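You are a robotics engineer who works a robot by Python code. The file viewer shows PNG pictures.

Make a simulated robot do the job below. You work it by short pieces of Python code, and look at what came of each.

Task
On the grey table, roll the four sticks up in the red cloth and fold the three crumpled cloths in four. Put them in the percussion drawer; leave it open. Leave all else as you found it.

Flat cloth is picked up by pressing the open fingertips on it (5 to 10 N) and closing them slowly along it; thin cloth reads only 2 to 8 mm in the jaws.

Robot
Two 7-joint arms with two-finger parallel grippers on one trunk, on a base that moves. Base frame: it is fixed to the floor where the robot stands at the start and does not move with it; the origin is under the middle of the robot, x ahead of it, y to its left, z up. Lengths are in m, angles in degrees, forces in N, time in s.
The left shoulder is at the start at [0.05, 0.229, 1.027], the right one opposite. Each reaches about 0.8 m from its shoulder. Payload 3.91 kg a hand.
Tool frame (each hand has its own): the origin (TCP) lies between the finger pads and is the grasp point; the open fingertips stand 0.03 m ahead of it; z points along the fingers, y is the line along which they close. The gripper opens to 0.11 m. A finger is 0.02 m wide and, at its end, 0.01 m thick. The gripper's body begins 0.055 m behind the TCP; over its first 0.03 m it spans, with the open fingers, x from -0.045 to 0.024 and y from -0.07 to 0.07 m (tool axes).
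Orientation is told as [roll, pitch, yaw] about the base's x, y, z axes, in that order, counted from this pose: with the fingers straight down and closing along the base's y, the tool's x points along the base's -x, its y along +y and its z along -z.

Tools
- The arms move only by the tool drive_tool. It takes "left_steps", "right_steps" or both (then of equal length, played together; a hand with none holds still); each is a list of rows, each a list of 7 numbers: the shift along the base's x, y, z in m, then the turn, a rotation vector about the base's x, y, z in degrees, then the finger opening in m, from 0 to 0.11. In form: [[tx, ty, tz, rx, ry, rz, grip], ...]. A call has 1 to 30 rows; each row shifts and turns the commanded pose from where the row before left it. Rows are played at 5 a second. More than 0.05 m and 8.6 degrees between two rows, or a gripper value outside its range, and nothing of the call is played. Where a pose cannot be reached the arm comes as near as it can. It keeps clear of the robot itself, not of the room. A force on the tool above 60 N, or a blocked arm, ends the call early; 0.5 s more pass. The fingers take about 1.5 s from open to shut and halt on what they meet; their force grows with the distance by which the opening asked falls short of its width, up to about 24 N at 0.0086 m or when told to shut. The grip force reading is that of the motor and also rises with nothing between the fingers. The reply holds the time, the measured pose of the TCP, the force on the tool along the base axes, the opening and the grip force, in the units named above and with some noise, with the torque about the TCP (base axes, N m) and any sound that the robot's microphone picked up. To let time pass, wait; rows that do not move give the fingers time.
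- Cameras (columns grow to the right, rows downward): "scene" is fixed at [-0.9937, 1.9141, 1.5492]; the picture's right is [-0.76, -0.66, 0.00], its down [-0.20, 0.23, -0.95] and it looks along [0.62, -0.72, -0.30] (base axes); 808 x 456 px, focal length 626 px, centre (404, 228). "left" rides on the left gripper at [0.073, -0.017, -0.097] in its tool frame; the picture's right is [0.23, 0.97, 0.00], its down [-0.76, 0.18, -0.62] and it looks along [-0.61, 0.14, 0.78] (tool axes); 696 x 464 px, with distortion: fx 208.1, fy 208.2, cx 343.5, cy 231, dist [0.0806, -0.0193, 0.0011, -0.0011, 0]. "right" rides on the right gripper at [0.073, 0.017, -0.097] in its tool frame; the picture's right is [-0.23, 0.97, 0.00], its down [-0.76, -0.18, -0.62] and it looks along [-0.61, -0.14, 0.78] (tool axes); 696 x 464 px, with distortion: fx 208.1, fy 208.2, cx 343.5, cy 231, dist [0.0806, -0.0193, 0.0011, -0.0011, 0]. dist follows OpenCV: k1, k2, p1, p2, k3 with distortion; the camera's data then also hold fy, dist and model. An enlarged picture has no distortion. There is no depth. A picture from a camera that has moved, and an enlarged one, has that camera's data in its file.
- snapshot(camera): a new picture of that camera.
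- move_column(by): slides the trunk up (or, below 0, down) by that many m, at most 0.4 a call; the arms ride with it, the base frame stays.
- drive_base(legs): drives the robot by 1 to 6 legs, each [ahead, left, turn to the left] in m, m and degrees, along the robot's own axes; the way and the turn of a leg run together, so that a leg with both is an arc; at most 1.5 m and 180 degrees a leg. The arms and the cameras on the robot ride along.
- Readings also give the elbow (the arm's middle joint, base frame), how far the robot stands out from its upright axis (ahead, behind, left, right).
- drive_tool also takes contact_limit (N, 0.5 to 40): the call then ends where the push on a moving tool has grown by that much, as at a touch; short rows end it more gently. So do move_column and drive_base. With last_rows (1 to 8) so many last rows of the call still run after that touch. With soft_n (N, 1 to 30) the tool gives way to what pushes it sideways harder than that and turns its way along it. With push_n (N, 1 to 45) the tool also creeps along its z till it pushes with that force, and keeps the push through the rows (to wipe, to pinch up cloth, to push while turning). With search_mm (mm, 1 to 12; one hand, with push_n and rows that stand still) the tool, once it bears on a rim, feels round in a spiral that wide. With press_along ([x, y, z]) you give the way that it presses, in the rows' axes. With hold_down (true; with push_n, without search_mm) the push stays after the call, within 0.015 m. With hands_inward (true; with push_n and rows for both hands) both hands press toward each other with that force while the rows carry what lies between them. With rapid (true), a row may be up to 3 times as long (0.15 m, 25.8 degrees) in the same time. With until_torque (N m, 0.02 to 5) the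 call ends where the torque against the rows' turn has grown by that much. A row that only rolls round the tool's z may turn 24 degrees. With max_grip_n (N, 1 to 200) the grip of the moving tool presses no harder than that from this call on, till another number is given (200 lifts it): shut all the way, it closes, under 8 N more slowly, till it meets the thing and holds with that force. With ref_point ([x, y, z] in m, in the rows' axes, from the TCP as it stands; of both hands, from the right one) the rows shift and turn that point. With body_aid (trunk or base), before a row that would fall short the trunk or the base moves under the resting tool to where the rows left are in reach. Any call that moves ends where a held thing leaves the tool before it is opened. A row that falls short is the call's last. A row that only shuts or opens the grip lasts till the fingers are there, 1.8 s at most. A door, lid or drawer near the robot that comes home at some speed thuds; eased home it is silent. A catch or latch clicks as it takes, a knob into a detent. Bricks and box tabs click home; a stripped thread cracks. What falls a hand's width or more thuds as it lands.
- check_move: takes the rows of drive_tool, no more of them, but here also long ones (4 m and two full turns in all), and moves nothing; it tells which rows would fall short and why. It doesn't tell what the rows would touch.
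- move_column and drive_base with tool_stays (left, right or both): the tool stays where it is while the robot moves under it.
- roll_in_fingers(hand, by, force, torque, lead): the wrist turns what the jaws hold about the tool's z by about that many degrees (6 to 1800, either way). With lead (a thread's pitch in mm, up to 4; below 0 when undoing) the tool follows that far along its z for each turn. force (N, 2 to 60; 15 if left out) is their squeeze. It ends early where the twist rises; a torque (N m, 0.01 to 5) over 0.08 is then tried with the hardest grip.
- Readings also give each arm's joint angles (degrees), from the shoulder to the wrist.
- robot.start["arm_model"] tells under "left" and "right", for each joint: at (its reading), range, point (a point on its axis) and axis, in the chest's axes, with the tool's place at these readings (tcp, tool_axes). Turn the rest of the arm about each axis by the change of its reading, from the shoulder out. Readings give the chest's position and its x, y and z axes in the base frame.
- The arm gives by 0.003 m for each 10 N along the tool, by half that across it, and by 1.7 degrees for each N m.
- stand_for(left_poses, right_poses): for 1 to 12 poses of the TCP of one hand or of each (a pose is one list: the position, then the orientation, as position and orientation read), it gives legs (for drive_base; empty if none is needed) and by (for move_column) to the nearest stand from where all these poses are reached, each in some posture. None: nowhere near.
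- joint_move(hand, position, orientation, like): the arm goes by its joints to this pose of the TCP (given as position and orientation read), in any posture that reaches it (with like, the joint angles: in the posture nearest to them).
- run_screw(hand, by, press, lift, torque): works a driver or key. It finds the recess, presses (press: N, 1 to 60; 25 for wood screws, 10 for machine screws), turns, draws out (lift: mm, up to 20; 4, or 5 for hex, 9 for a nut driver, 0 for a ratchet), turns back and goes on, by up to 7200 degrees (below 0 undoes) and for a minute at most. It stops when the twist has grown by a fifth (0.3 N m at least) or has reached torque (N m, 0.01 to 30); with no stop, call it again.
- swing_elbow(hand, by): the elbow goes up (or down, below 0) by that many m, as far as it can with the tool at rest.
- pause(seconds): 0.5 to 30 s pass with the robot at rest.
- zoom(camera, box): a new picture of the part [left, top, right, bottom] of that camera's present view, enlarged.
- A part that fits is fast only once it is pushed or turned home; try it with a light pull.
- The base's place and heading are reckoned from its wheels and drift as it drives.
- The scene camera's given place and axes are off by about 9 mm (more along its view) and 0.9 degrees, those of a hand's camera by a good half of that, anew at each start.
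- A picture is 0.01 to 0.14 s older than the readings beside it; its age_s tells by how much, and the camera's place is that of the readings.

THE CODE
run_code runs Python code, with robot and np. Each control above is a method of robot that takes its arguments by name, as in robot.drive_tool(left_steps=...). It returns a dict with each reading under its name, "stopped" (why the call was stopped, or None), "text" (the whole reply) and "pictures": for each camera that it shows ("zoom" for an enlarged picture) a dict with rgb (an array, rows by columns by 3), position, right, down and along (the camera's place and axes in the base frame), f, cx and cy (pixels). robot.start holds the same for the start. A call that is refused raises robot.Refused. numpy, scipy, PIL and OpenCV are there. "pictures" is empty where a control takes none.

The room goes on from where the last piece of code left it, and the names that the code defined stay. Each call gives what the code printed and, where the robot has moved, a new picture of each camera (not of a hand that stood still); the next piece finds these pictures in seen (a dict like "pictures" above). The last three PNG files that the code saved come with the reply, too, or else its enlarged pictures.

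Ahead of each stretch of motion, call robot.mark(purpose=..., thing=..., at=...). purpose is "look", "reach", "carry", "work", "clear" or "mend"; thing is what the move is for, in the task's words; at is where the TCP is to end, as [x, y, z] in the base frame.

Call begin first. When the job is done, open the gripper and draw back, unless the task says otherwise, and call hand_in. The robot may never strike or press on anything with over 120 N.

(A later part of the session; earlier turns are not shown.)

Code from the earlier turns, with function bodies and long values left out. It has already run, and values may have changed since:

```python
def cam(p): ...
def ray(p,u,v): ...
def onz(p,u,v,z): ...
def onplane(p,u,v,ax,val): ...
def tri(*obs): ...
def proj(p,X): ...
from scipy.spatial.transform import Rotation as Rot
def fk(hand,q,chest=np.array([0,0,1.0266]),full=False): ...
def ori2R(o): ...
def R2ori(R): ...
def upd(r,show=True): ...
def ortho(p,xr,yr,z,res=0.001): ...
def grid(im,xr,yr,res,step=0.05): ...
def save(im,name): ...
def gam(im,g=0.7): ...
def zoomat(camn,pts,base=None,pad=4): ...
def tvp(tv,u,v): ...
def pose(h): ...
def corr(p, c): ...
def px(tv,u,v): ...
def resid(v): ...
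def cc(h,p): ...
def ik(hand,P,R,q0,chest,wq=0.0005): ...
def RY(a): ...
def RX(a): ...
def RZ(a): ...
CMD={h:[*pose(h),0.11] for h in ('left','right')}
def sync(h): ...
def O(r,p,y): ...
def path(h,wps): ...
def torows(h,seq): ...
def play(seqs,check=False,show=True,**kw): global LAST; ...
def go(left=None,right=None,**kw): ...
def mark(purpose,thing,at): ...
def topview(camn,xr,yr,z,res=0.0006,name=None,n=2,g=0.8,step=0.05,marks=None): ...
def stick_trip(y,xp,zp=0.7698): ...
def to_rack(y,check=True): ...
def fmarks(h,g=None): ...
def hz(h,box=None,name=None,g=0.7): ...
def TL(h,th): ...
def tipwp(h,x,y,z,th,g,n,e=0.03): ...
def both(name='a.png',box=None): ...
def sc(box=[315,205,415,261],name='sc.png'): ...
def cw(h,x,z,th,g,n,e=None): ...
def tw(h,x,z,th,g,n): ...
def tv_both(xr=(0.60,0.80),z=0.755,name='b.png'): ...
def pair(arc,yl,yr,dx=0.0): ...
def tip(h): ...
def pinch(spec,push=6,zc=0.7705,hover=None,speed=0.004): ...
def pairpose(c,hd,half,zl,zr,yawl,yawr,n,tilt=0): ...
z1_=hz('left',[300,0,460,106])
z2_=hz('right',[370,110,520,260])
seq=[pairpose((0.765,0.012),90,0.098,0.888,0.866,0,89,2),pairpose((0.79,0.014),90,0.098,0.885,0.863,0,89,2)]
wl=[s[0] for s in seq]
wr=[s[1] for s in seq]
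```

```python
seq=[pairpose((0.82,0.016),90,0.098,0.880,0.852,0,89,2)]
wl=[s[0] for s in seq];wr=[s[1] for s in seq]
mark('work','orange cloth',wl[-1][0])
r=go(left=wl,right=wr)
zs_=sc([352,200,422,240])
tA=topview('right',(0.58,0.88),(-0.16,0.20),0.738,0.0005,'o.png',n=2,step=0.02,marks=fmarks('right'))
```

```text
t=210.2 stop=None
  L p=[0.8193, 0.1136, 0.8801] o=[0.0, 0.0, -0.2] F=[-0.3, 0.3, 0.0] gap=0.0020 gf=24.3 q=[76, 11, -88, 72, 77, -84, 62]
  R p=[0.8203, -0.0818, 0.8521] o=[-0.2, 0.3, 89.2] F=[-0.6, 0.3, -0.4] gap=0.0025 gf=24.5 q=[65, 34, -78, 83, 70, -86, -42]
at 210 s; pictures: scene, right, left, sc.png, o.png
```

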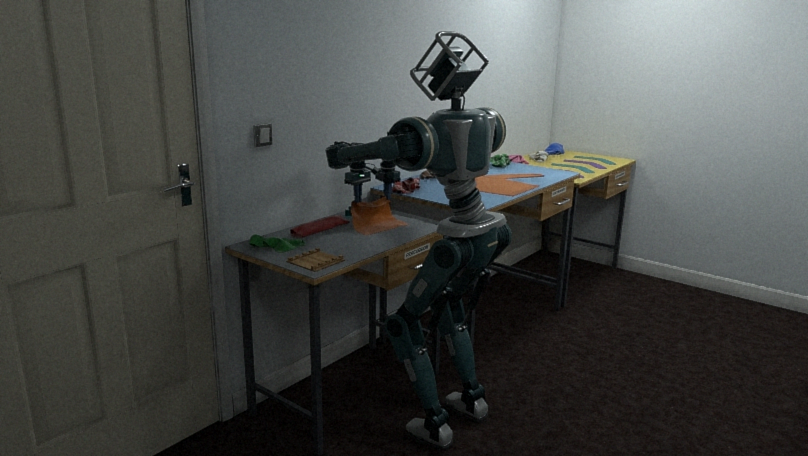

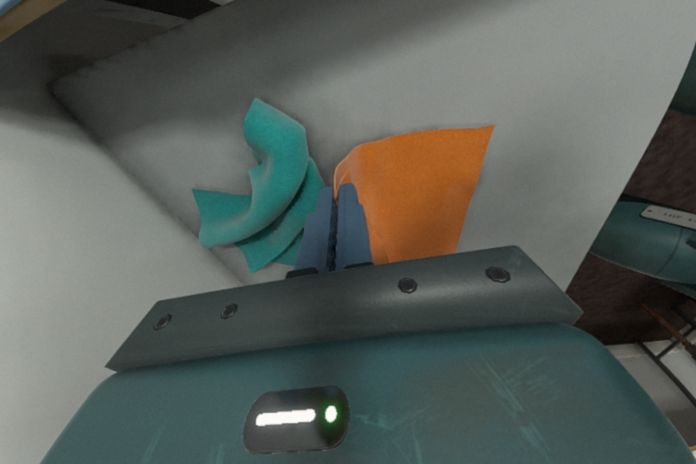

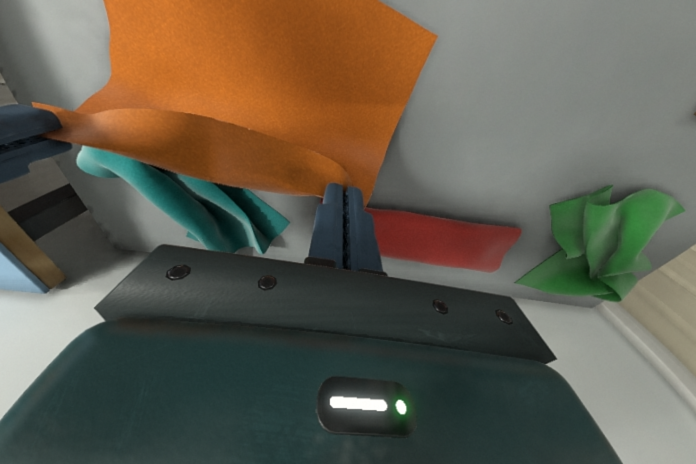

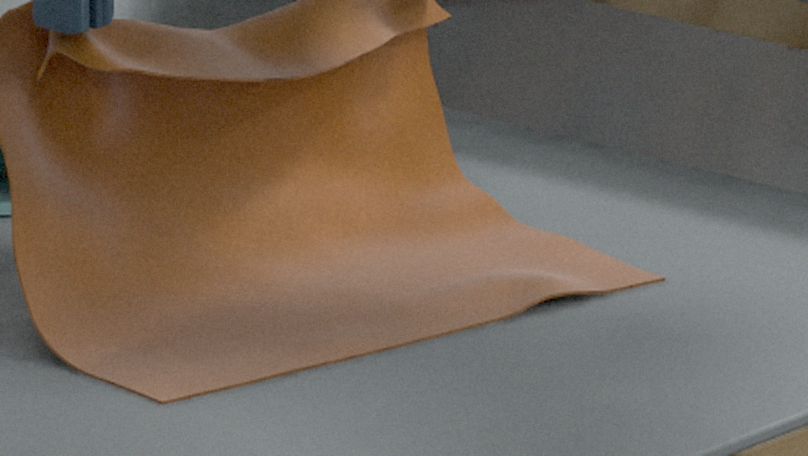

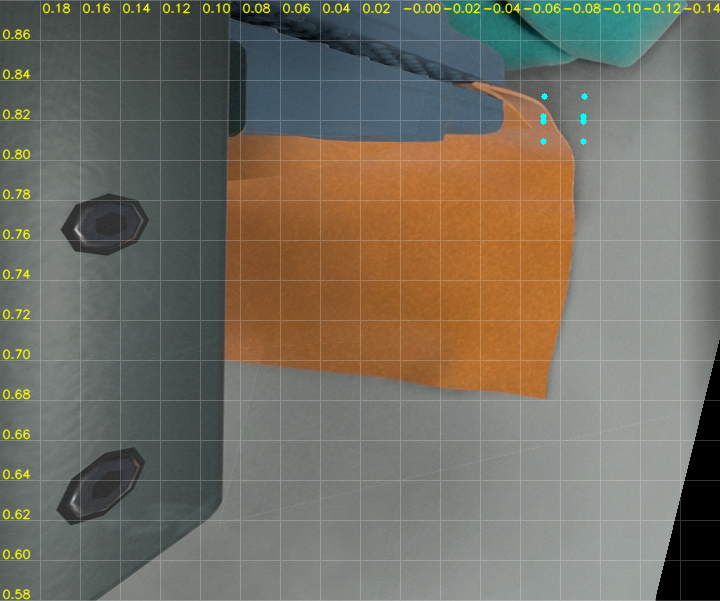

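```python
Ln=cc('left',seen['left']);D=onz(Ln,437,37,0.738);print(D)
wl=[([0.772,0.123,0.866],O(0,0,-3),None,3),([0.733,0.128,0.825],O(0,0,-6),None,3),([D[0]+0.008,D[1]-0.038,0.792],O(0,0,-7),None,3)]
wr=[([0.776,-0.073,0.838],O(0,0,86),None,3),([0.745,-0.068,0.808],O(0,0,83),None,3),([0.734,-0.066,0.785],O(0,0,82),None,3)]
mark('work','orange cloth',wl[-1][0])
r=go(left=wl,right=wr)
zs_=sc([352,200,422,240])
tA=topview('right',(0.64,0.86),(-0.12,0.08),0.742,0.0004,None,n=2,step=0.02,marks=fmarks('right'))
tB=topview('left',(0.64,0.86),(0.0,0.20),0.742,0.0004,None,n=2,step=0.02,marks=fmarks('left'))
save(np.hstack([tB['out'][:549],tA['out'][:549]]),'o.png')
```

```text
[0.7189 0.1708 0.738 ]
t=212.5 stop=None
  L p=[0.7267, 0.1327, 0.7914] o=[0.1, 0.3, -7.0] F=[0.2, 0.1, -0.2] gap=0.0021 gf=23.6 q=[66, 19, -96, 90, 68, -77, 68]
  R p=[0.7339, -0.0656, 0.7849] o=[-0.2, -0.1, 82.2] F=[-0.1, 0.0, -0.2] gap=0.0025 gf=24.7 q=[54, 39, -81, 98, 61, -80, -23]
at 213 s; pictures: scene, right, left, sc.png, o.png
```

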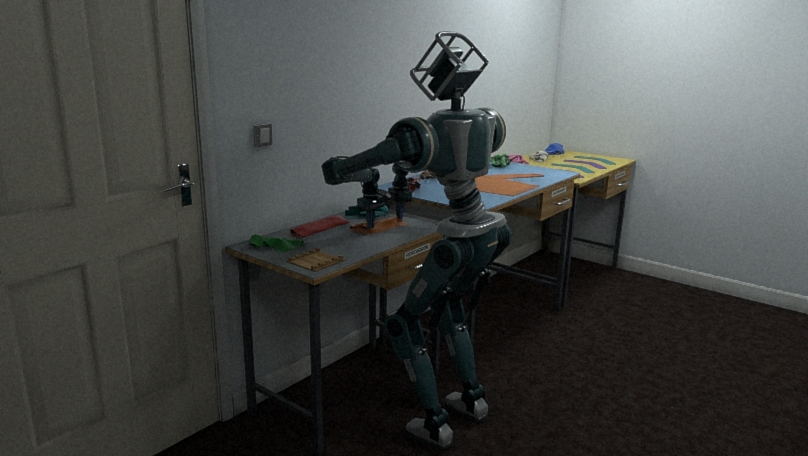

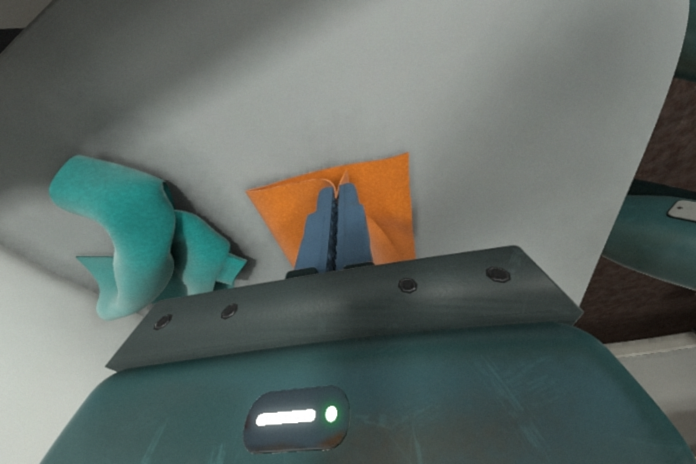

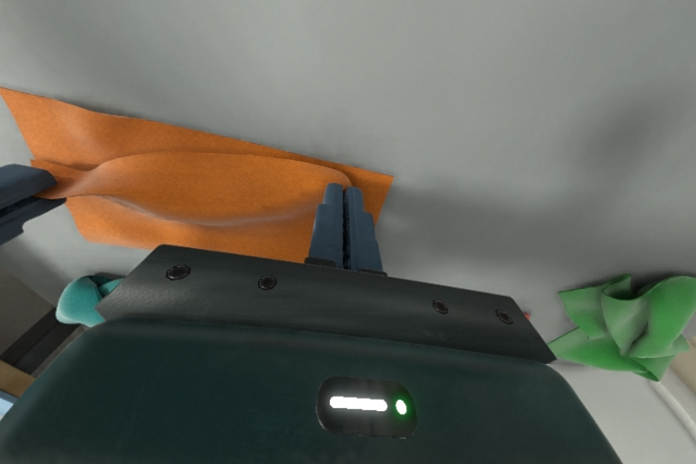

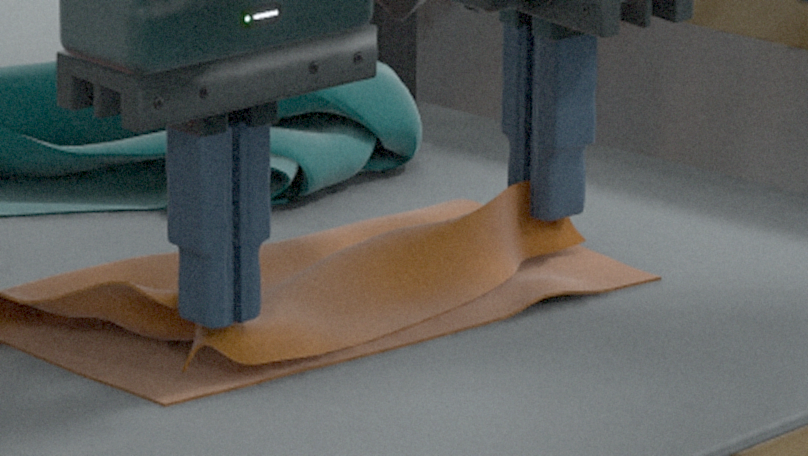

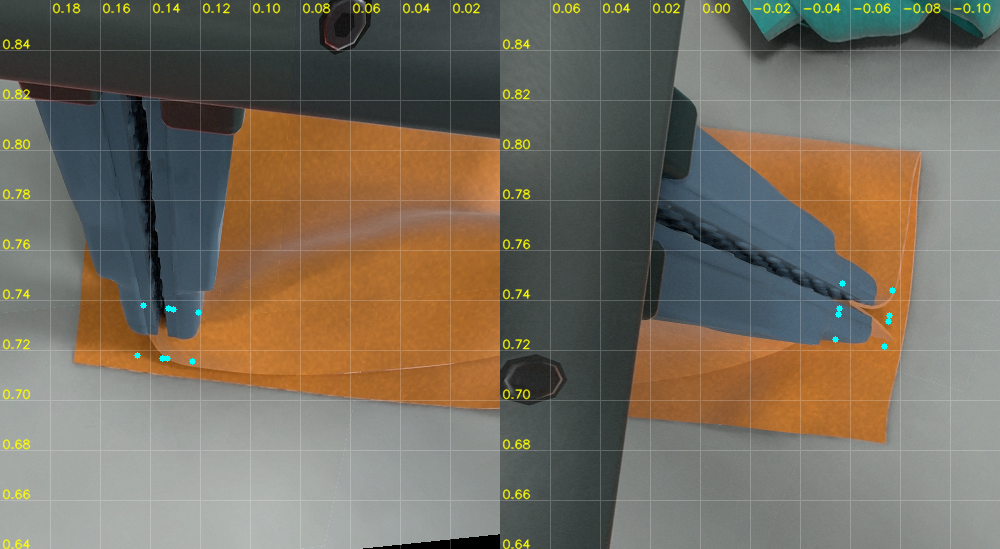

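```python
for h in ('left','right'): sync(h)
pl,pr=CMD['left'][0].copy(),CMD['right'][0].copy()
ev=np.array([np.cos(np.radians(-7)),np.sin(np.radians(-7)),0]);eu=np.array([-ev[1],ev[0],0])
pl[2]=0.7725;pr[2]=0.7735;pl+=-0.003*eu-0.002*ev
r=go(left=[(pl,None,None,3)],right=[(pr,None,None,3)])
mark('work','orange cloth',pl+0.016*eu)
r=go(left=[(None,None,None,1),(pl+0.017*eu,None,0.036,8)],right=[(None,None,None,1),(pr-0.024*ev,None,0.05,8)],push_n=3)
for h in ('left','right'): sync(h)
pl,pr=CMD['left'][0].copy(),CMD['right'][0].copy()
mark('clear','orange cloth',pl+[0,0,0.05])
r=go(left=[(pl+[0,0,0.02],None,None,2),(pl+[0.005,0.0,0.06],None,None,2)],right=[(pr+[0,0,0.02],None,None,2),(pr+[0.005,0,0.06],None,None,2)])
zs_=sc([352,200,422,240])
tA=topview('right',(0.64,0.86),(-0.12,0.08),0.742,0.0004,None,n=2,step=0.02,marks=fmarks('right'))
tB=topview('left',(0.64,0.86),(0.0,0.20),0.742,0.0004,None,n=2,step=0.02,marks=fmarks('left'))
save(np.hstack([tB['out'][:549],tA['out'][:549]]),'o.png')
```

```text
t=213.6 stop=None
  L p=[0.7244, 0.1294, 0.7731] o=[0.1, 0.3, -7.0] F=[-0.2, 0.0, 0.2] gap=0.0021 gf=24.0 q=[66, 18, -98, 88, 67, -75, 68]
  R p=[0.734, -0.0661, 0.7734] o=[-0.2, -0.1, 82.2] F=[0.0, 0.1, -0.1] gap=0.0025 gf=24.2 q=[54, 38, -81, 97, 60, -79, -24]
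t=215.8 stop=None
  L p=[0.7265, 0.147, 0.7717] o=[-0.2, 0.0, -7.1] F=[-0.1, -1.7, 2.5] gap=0.0354 gf=0.0 q=[65, 20, -98, 90, 66, -74, 67]
  R p=[0.7116, -0.0624, 0.7705] o=[-0.3, 0.0, 82.1] F=[1.2, 1.0, 4.0] gap=0.0493 gf=0.0 q=[52, 40, -82, 101, 58, -80, -20]
  off right [ 1.5  0.3 -3. ] 0.2
t=217.2 stop=None
  L p=[0.731, 0.1465, 0.8309] o=[-0.2, 0.1, -7.0] F=[-0.4, 0.0, -0.3] gap=0.0356 gf=0.0 q=[70, 22, -94, 95, 71, -80, 68]
  R p=[0.7148, -0.0633, 0.8291] o=[-0.2, 0.1, 82.1] F=[-0.1, 0.2, -0.4] gap=0.0496 gf=0.1 q=[56, 42, -78, 107, 63, -87, -19]
  off right [-1.8 -0.9 -1.4] 0.1
at 217 s; pictures: scene, right, left, sc.png, o.png
```

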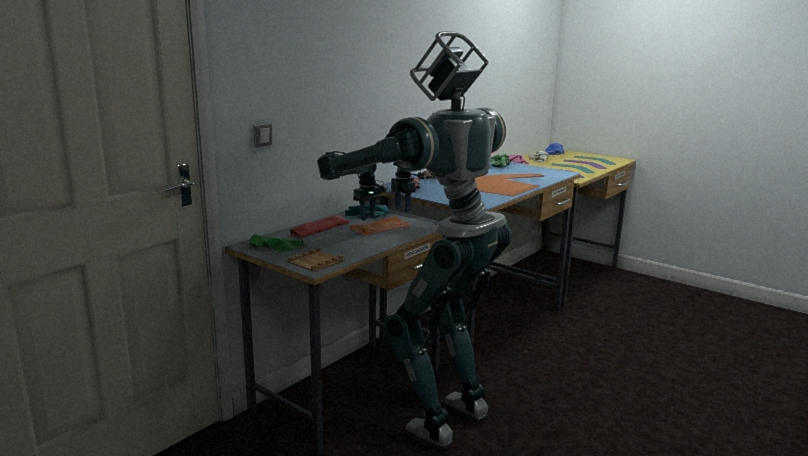

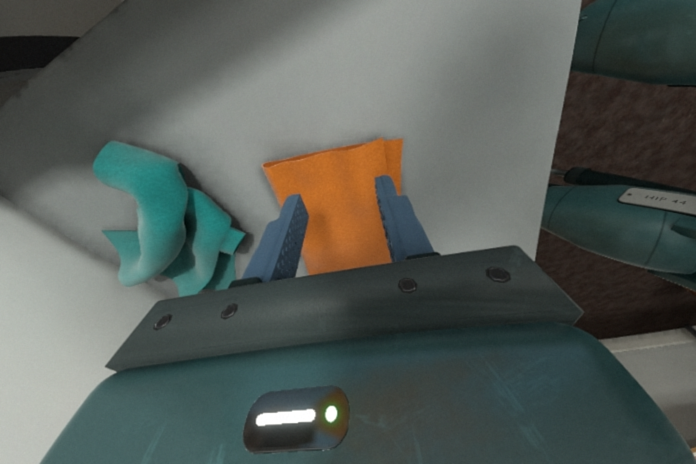

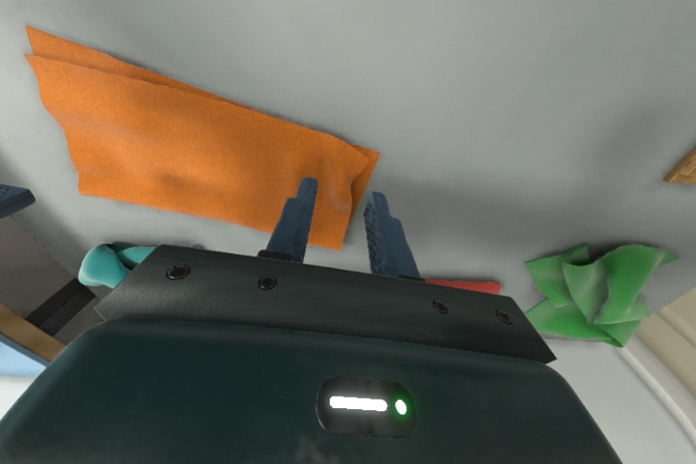

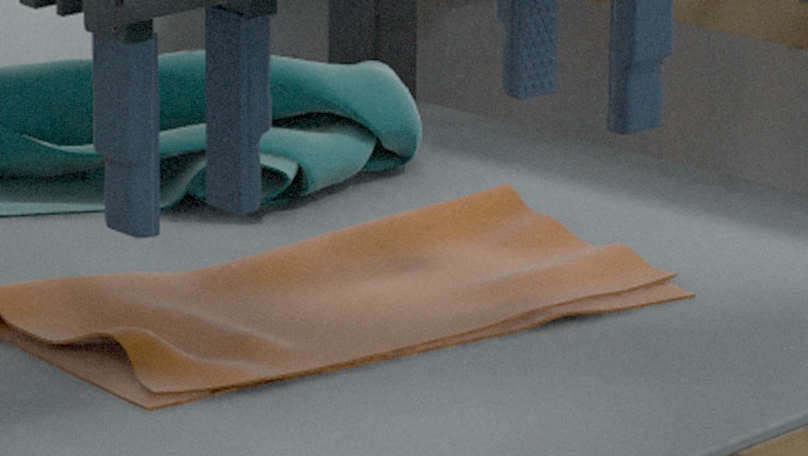

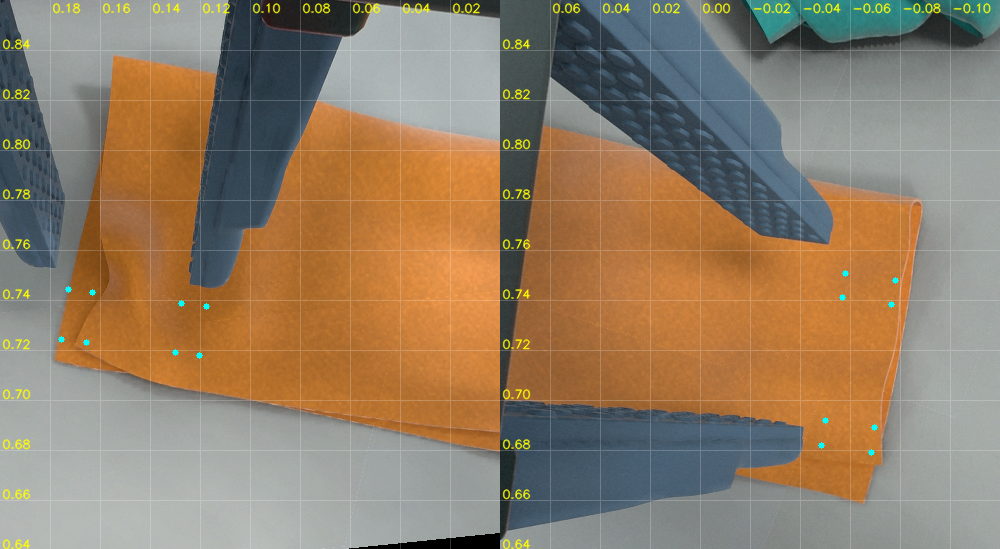

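```python
for h in ('left','right'): sync(h)
wl=[([0.76,0.26,0.875],O(0,0,-25),0.05,4),([0.80,0.33,0.90],O(0,0,-50),0.05,8)]
wr=[([0.725,-0.01,0.84],O(0,0,52),0.05,4),([0.761,0.138,0.80],O(0,0,-13),0.05,8)]
go(left=wl,right=wr,check=True)
mark('reach','orange cloth',[0.761,0.138,0.773])
r=go(left=wl,right=wr)
tA=topview('right',(0.66,0.86),(0.02,0.22),0.742,0.0003,'o.png',n=2,step=0.02,marks=fmarks('right'))
```

```text
left rows 12 max step 0.038 4.5
right rows 12 max step 0.024 8.1
every row is in reach
t=220.1 stop=None
  L p=[0.801, 0.33, 0.8997] o=[0.2, 0.0, -50.1] F=[-0.3, -0.3, 0.1] gap=0.0496 gf=0.2 q=[80, 46, -91, 93, 82, -82, -2]
  R p=[0.761, 0.1381, 0.7999] o=[0.2, 0.0, -13.2] F=[-0.1, 0.0, -0.1] gap=0.0496 gf=0.1 q=[51, 2, -70, 72, 48, -93, 75]
at 220 s; pictures: scene, right, left, o.png
```

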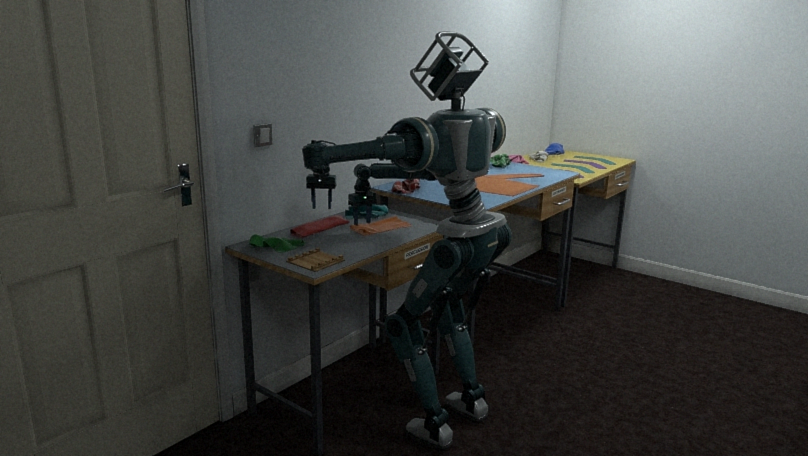

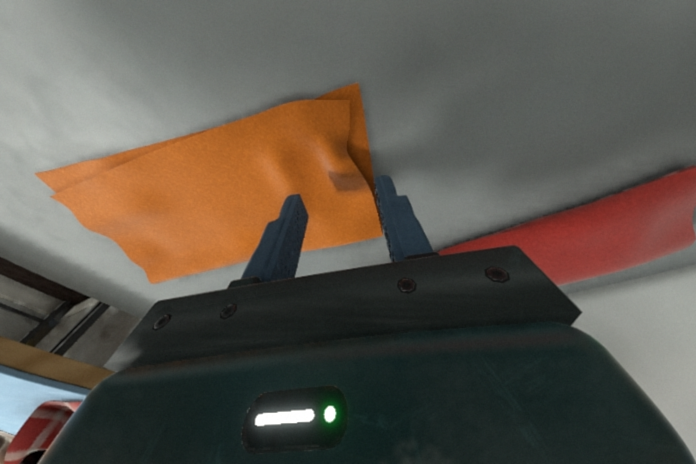

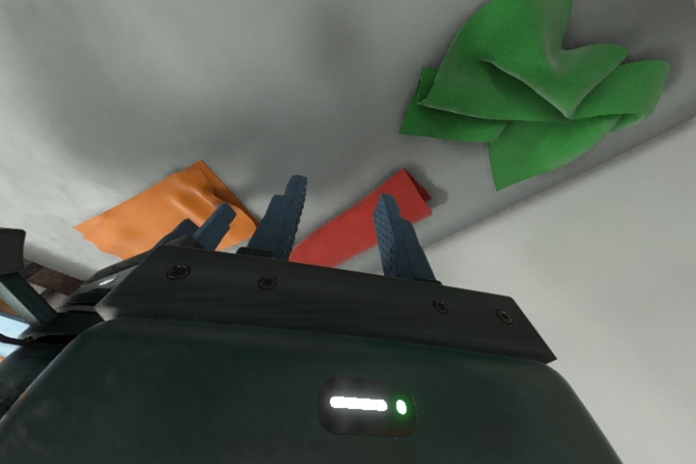

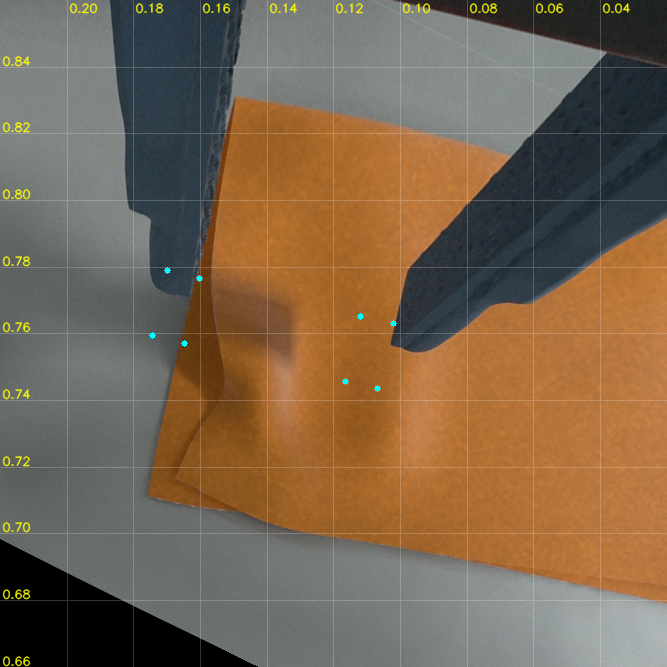

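```python
sync('right')
r=pinch({'right':([0.7624,0.1303],O(0,0,-13),0.052,[-0.005,-0.022])},zc=0.7725,push=7)
hz('right',[220,60,480,264],'a.png');zs_=sc([345,200,415,240])
```

```text
press {'right': (0.7703, 7.7)}
t=225.9 stop=None
  L p=[0.8003, 0.3305, 0.8997] o=[0.2, 0.0, -50.0] F=[-0.2, 0.0, -0.1] gap=0.0496 gf=0.1 q=[80, 46, -91, 94, 82, -82, -2]
  R p=[0.7589, 0.109, 0.7705] o=[0.3, -0.2, -12.8] F=[0.3, 0.3, 7.1] gap=0.0031 gf=24.2 q=[48, 6, -70, 74, 46, -90, 73]
at 226 s; pictures: scene, right, a.png, sc.png
```

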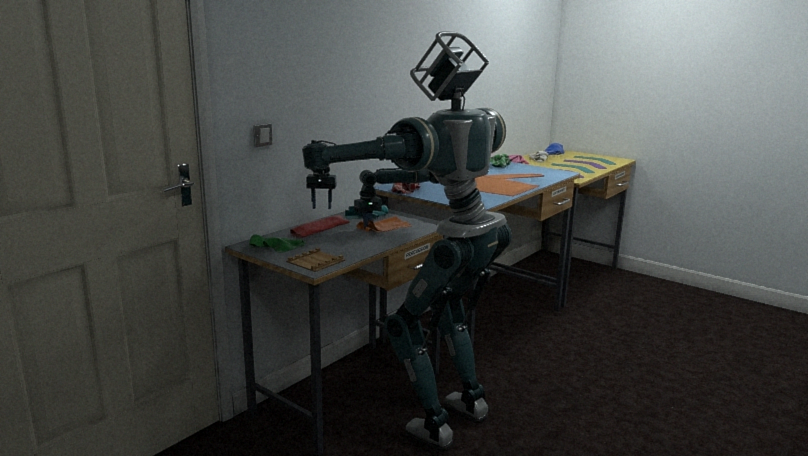

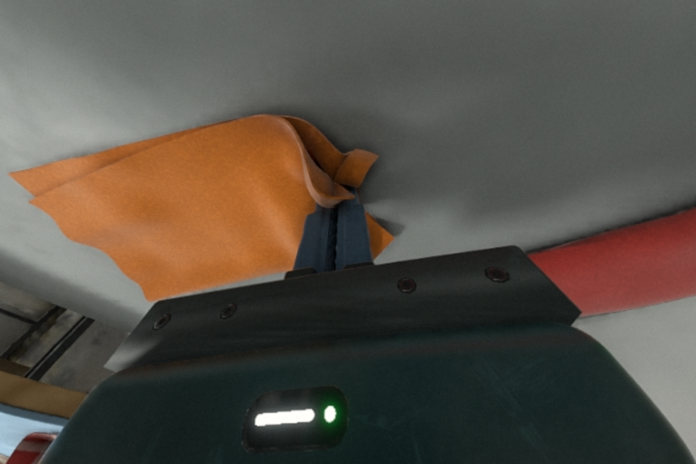

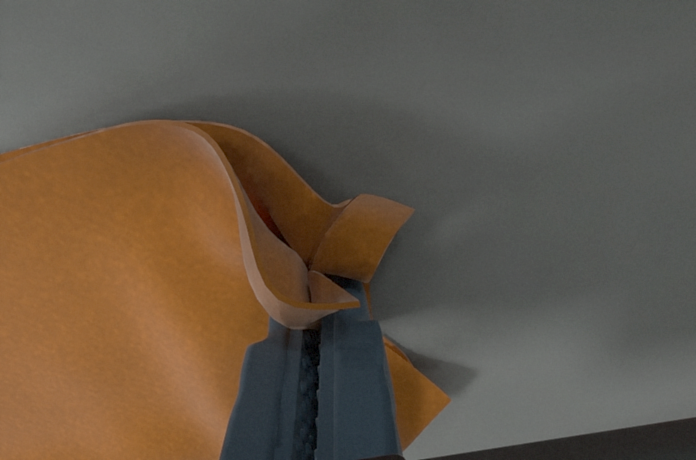

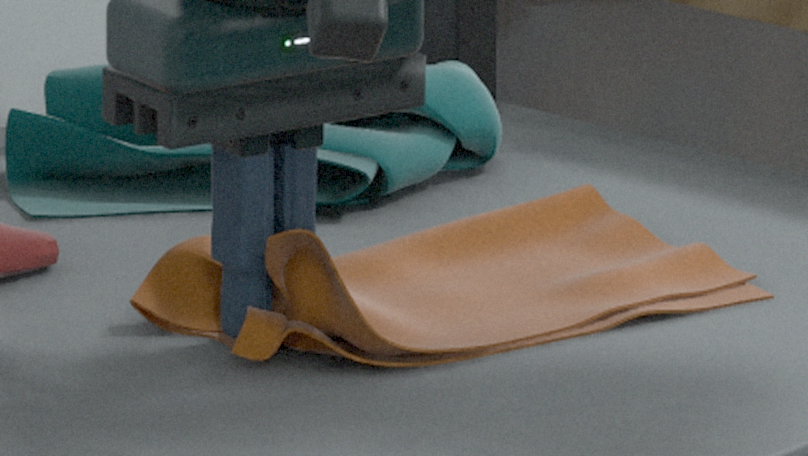

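```python
def foldarc(h,tip0,dirv,rad,tilt,zend=0.753,hfac=0.9,n=(2,2,2,2,2,2)):
    """carry the pinch over: dirv unit xy toward the landing"""
    d=np.r_[dirv,0];ax=np.cross([0,0,1],d);R0=CMD[h][1];F=np.array(tip0)+rad*d;w=[]
    for a,k in zip((30,60,90,120,150,180),n):
        t=F-rad*np.cos(np.radians(a))*d
        t[2]=tip0[2]+(zend-tip0[2])*a/180+hfac*rad*np.sin(np.radians(a))
        R=Rot.from_rotvec(ax*np.radians(tilt*a/180)).as_matrix()@R0
        w.append((t-R@np.array([0,0,0.03]),R,None,k))
    return w
eu=np.array([0.225,0.974]);w=foldarc('right',tip('right')+[0,0,0.002],-eu,0.066,40,zend=0.757)
go(right=w,check=True)
mark('work','orange cloth',w[-1][0])
r=go(right=w)
zs_=sc([355,195,425,235])
tA=topview('right',(0.62,0.84),(-0.12,0.10),0.745,0.0003,'o.png',n=2,step=0.02,marks=fmarks('right'))
```

```text
right rows 12 max step 0.019 3.3
every row is in reach
t=228.8 stop=None
  L p=[0.8005, 0.3307, 0.8996] o=[0.1, 0.0, -50.0] F=[-0.2, 0.0, -0.3] gap=0.0496 gf=0.0 q=[80, 46, -91, 94, 82, -82, -2]
  R p=[0.7243, -0.0397, 0.7773] o=[39.9, -0.2, -12.9] F=[0.0, -0.8, 0.3] gap=0.0031 gf=23.4 q=[22, 44, -46, 100, 75, -54, 41]
  off right [-0.6 -1.4 -2.6] 0.4
at 229 s; pictures: scene, right, sc.png, o.png
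```

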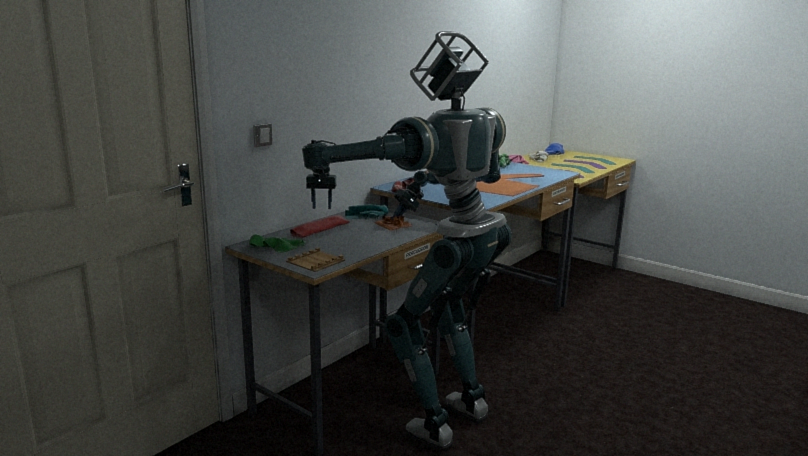

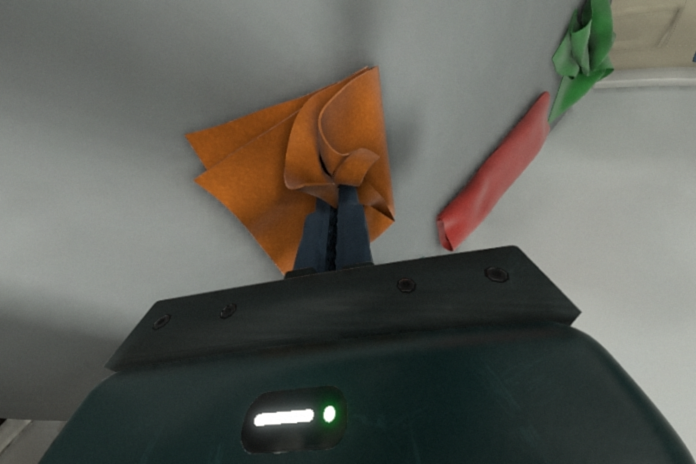

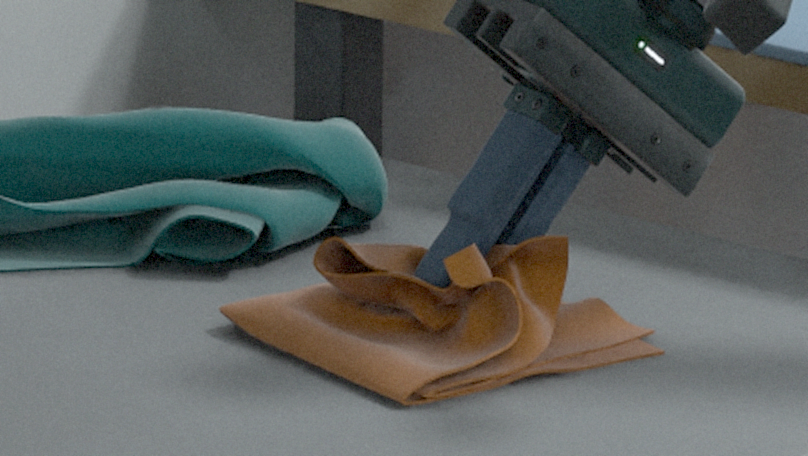

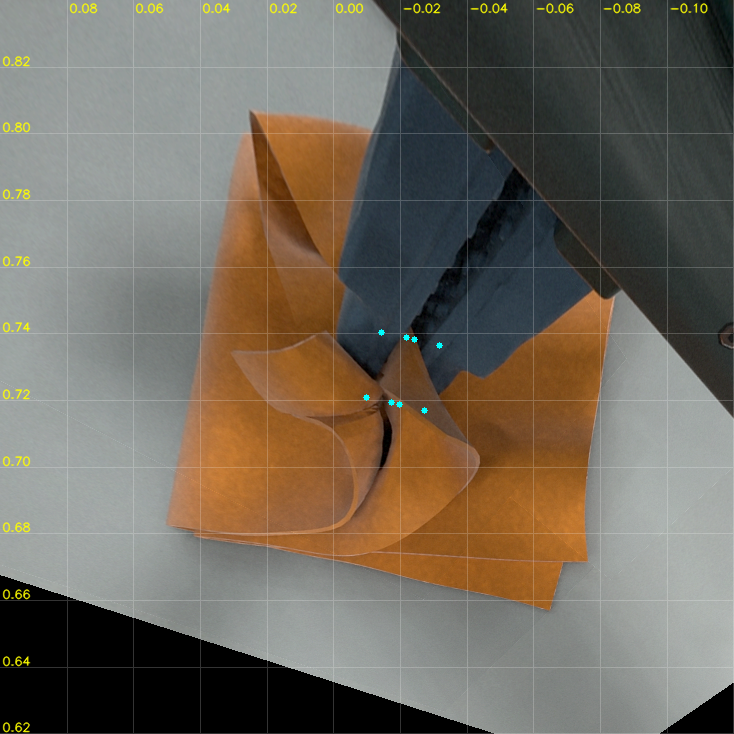

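```python
sync('right');P,R,_=CMD['right'];d=np.r_[-eu,0];ax=np.cross([0,0,1],d);t0=tip('right');R0=O(0,0,-13)
def tw2(t,th,g,n,R0=R0,ax=ax):
    R=Rot.from_rotvec(ax*np.radians(th)).as_matrix()@R0
    return (np.array(t)-R@np.array([0,0,0.03]),R,g,n)
w=[tw2(t0+[0,0,0.005],40,0.016,2),tw2(t0+0.03*d+[0,0,0.006],30,0.022,3),tw2(t0+0.07*d+[0,0,0.004],15,0.024,4),tw2(t0+0.075*d+[0,0,0.05],0,0.03,3)]
mark('clear','orange cloth',w[-1][0])
r=go(right=w)
zs_=sc([355,195,425,235])
tA=topview('right',(0.62,0.84),(-0.12,0.10),0.745,0.0003,'o.png',n=2,step=0.02,marks=fmarks('right'))
```

```text
t=231.8 stop=None
  L p=[0.8005, 0.3305, 0.8997] o=[0.2, 0.0, -50.0] F=[0.0, -0.1, -0.3] gap=0.0496 gf=0.0 q=[80, 46, -91, 94, 82, -82, -2]
  R p=[0.7121, -0.0938, 0.8352] o=[0.2, 0.1, -12.9] F=[0.0, 0.1, -0.2] gap=0.0283 gf=0.1 q=[40, 42, -56, 109, 56, -97, 67]
at 232 s; pictures: scene, right, sc.png, o.png
```

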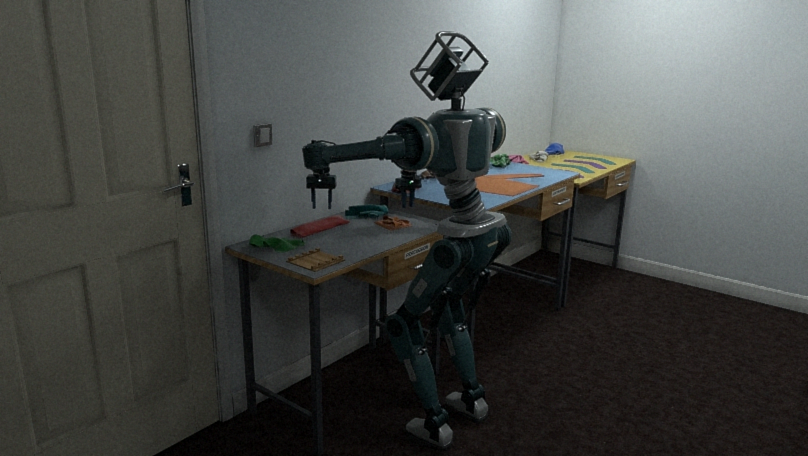

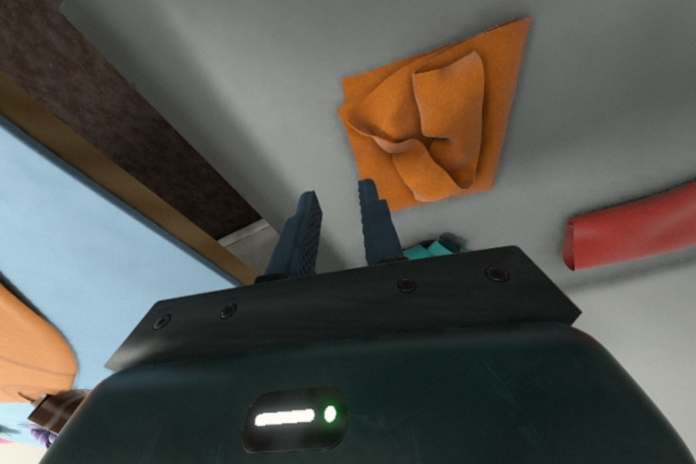

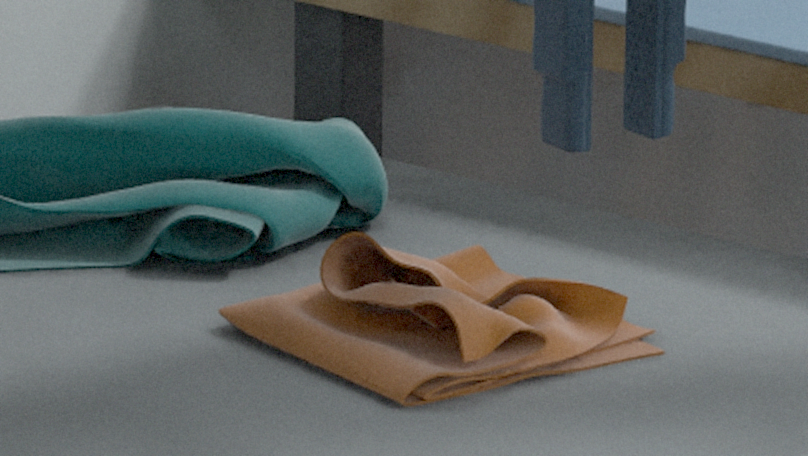

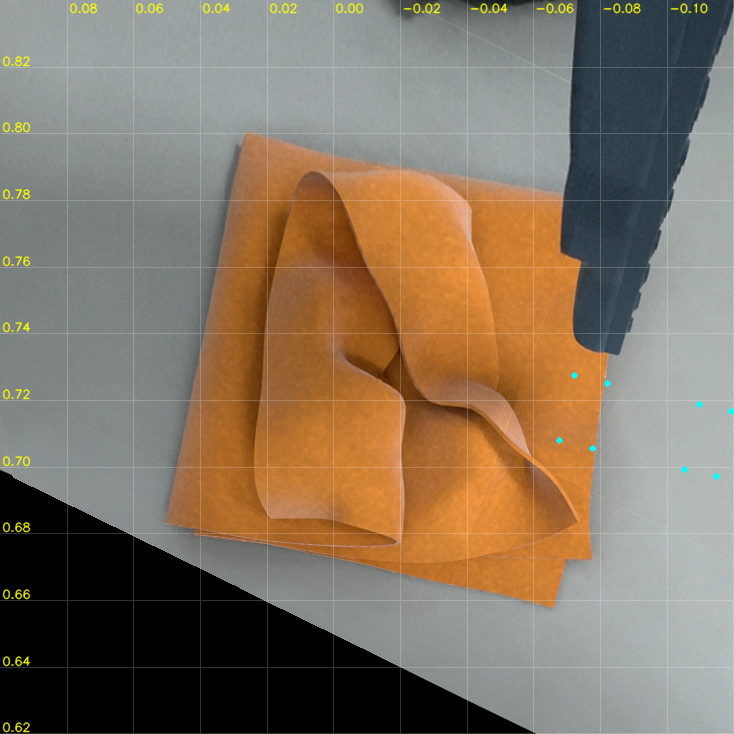

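```python
sync('right')
t1=np.array([0.738,0.0285,0.742])
w=[tw2(t1+0.05*d+[0,0,0.062],-1,0.01,3),tw2(t1+[0,0,0.045],-2,0.0,3),tw2(t1+[0,0,0.003],-2,0.0,4)]
mark('work','orange cloth',w[-1][0])
r=go(right=w)
r=go(right=[(None,None,None,3)],push_n=3)
zs_=sc([355,195,425,235]);hz('right',[220,60,480,264],'a.png')
```

```text
t=234.2 stop=None
  L p=[0.8005, 0.3306, 0.8996] o=[0.2, 0.0, -50.0] F=[0.1, 0.1, 0.0] gap=0.0496 gf=0.1 q=[80, 46, -91, 94, 82, -82, -2]
  R p=[0.7377, 0.0301, 0.775] o=[-1.9, 0.1, -13.1] F=[-0.1, -0.1, 0.0] gap=0.0000 gf=19.0 q=[43, 19, -66, 88, 46, -94, 72]
t=235.0 stop=None
  L p=[0.8003, 0.3306, 0.8998] o=[0.2, 0.0, -50.0] F=[0.1, 0.0, -0.2] gap=0.0496 gf=0.1 q=[80, 46, -91, 94, 82, -82, -2]
  R p=[0.738, 0.0302, 0.773] o=[-1.9, 0.0, -13.2] F=[-0.5, -0.4, 3.2] gap=0.0000 gf=19.0 q=[43, 19, -66, 88, 46, -94, 72]
  off right [-0.2  0.7 -2. ] 0.2
at 235 s; pictures: scene, right, sc.png, a.png
```

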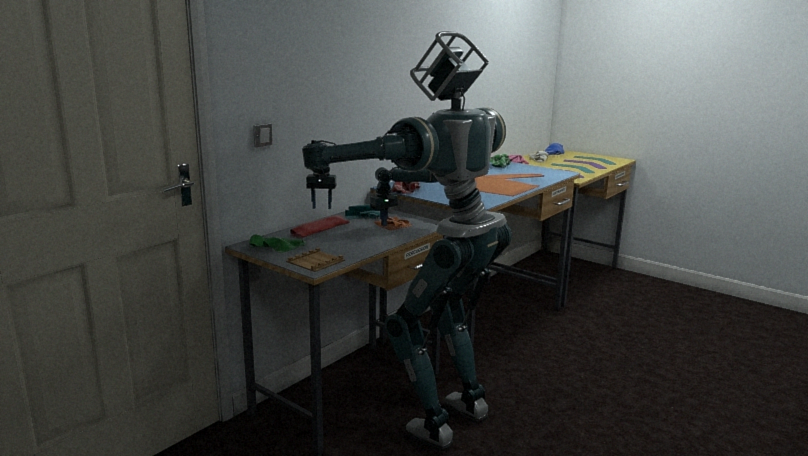

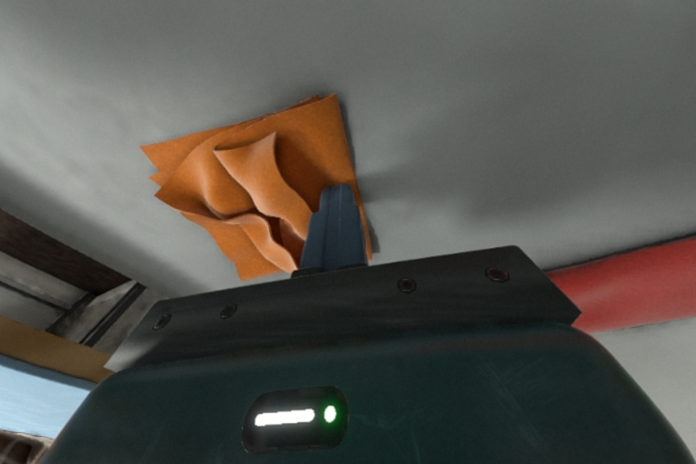

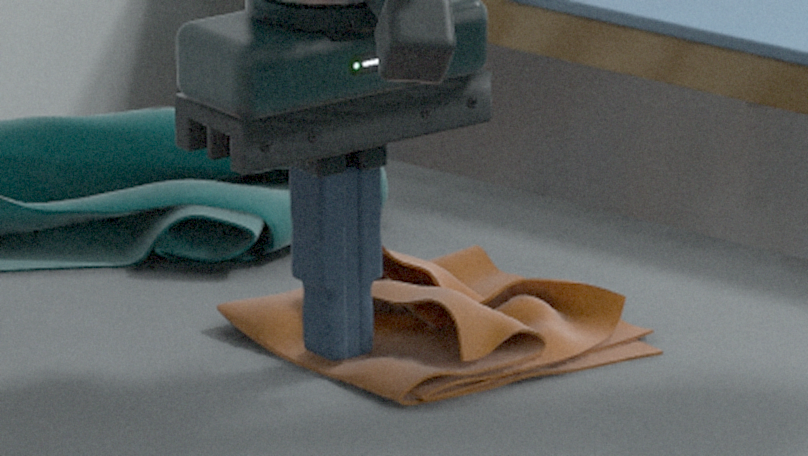

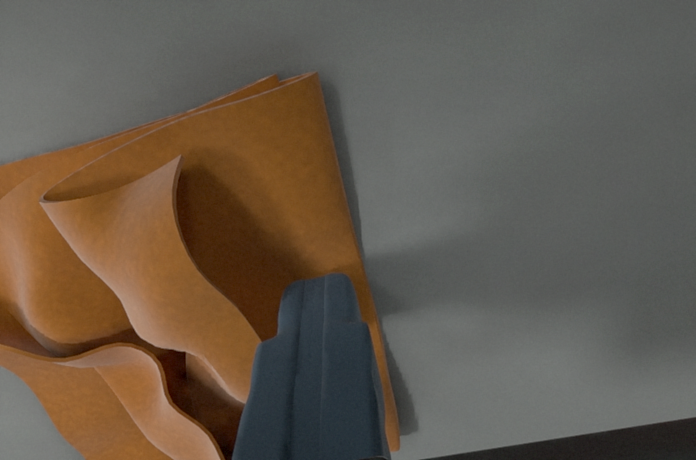

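```python
sync('right');P=CMD['right'][0].copy()
mark('work','orange cloth',P+0.05*d)
r=go(right=[(P+0.05*d+[0,0,0.0017],None,0.10,12)],push_n=3)
zs_=sc([355,195,425,235]);hz('right',[160,20,540,264],'a.png')
```

```text
t=237.8 stop=None
  L p=[0.8004, 0.3307, 0.8997] o=[0.2, 0.0, -50.0] F=[0.1, -0.1, -0.4] gap=0.0496 gf=0.1 q=[80, 46, -91, 94, 82, -82, -2]
  R p=[0.7267, -0.0191, 0.7742] o=[-1.6, -0.3, -13.3] F=[0.3, 0.7, 2.1] gap=0.1004 gf=0.5 q=[40, 27, -64, 95, 47, -93, 70]
at 238 s; pictures: scene, right, sc.png, a.png
```

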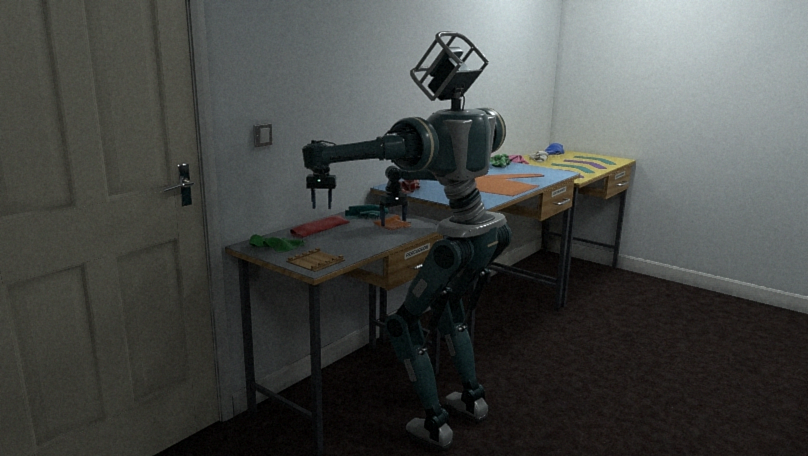

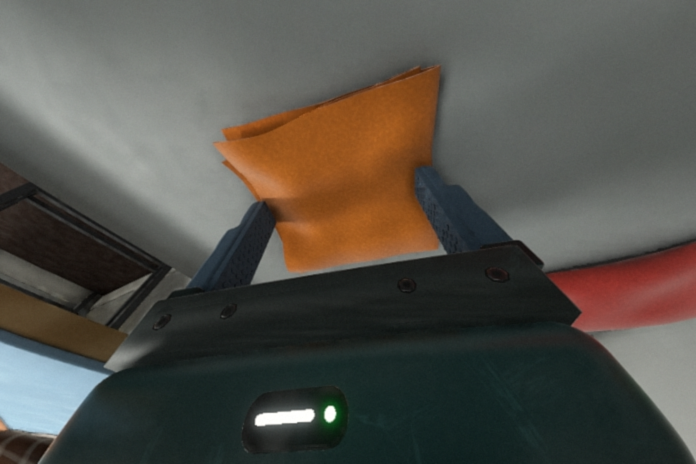

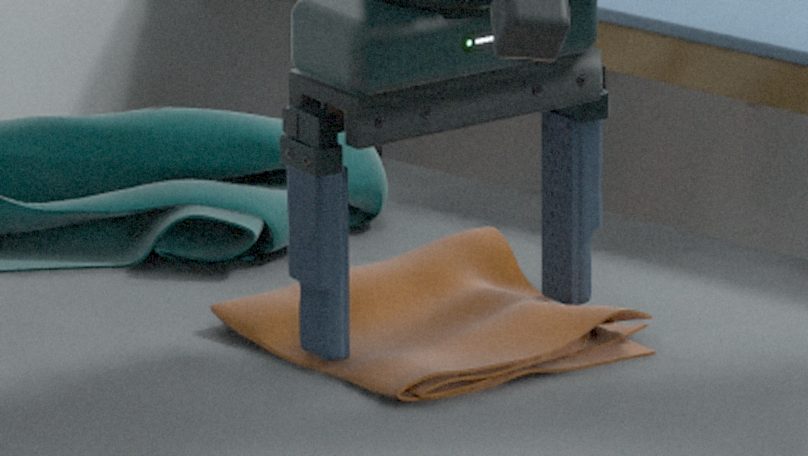

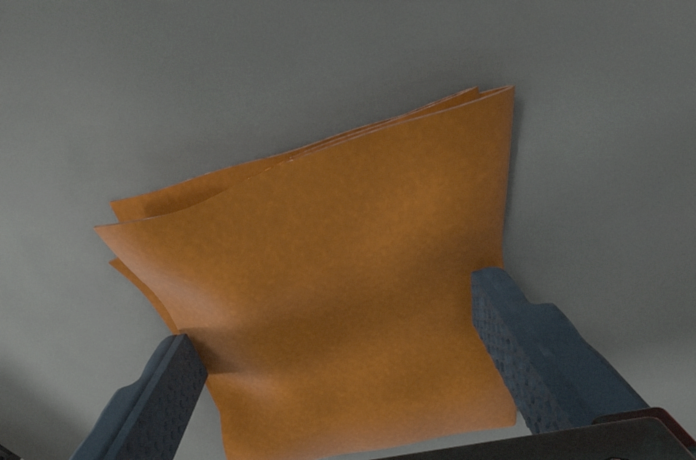

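```python
sync('right');P=CMD['right'][0].copy()
wr=[(P+[0,0,0.03],None,None,2),([0.765,-0.05,0.93],O(0,0,-10),0.09,5)]
wl=[([0.83,0.22,0.89],O(0,0,-60),0.05,7)]
mark('reach','teal cloth',[0.92,0.05,0.77])
r=go(left=wl,right=wr)
zs_=sc([340,192,425,240])
tA=topview('right',(0.63,0.84),(-0.12,0.10),0.745,0.0003,'o.png',n=2,step=0.02)
tT=topview('right',(0.81,1.05),(-0.17,0.11),0.745,0.0003,'t.png',n=2,step=0.02)
```

```text
t=239.7 stop=None
  L p=[0.8304, 0.2203, 0.8893] o=[0.0, 0.1, -60.0] F=[0.1, 0.2, -0.2] gap=0.0496 gf=0.0 q=[79, 27, -91, 80, 81, -82, -6]
  R p=[0.7647, -0.0501, 0.9288] o=[-0.3, 0.3, -9.7] F=[0.0, 0.1, -0.4] gap=0.0903 gf=0.0 q=[62, 35, -64, 101, 69, -103, 68]
at 240 s; pictures: scene, right, left, sc.png, o.png, t.png
```

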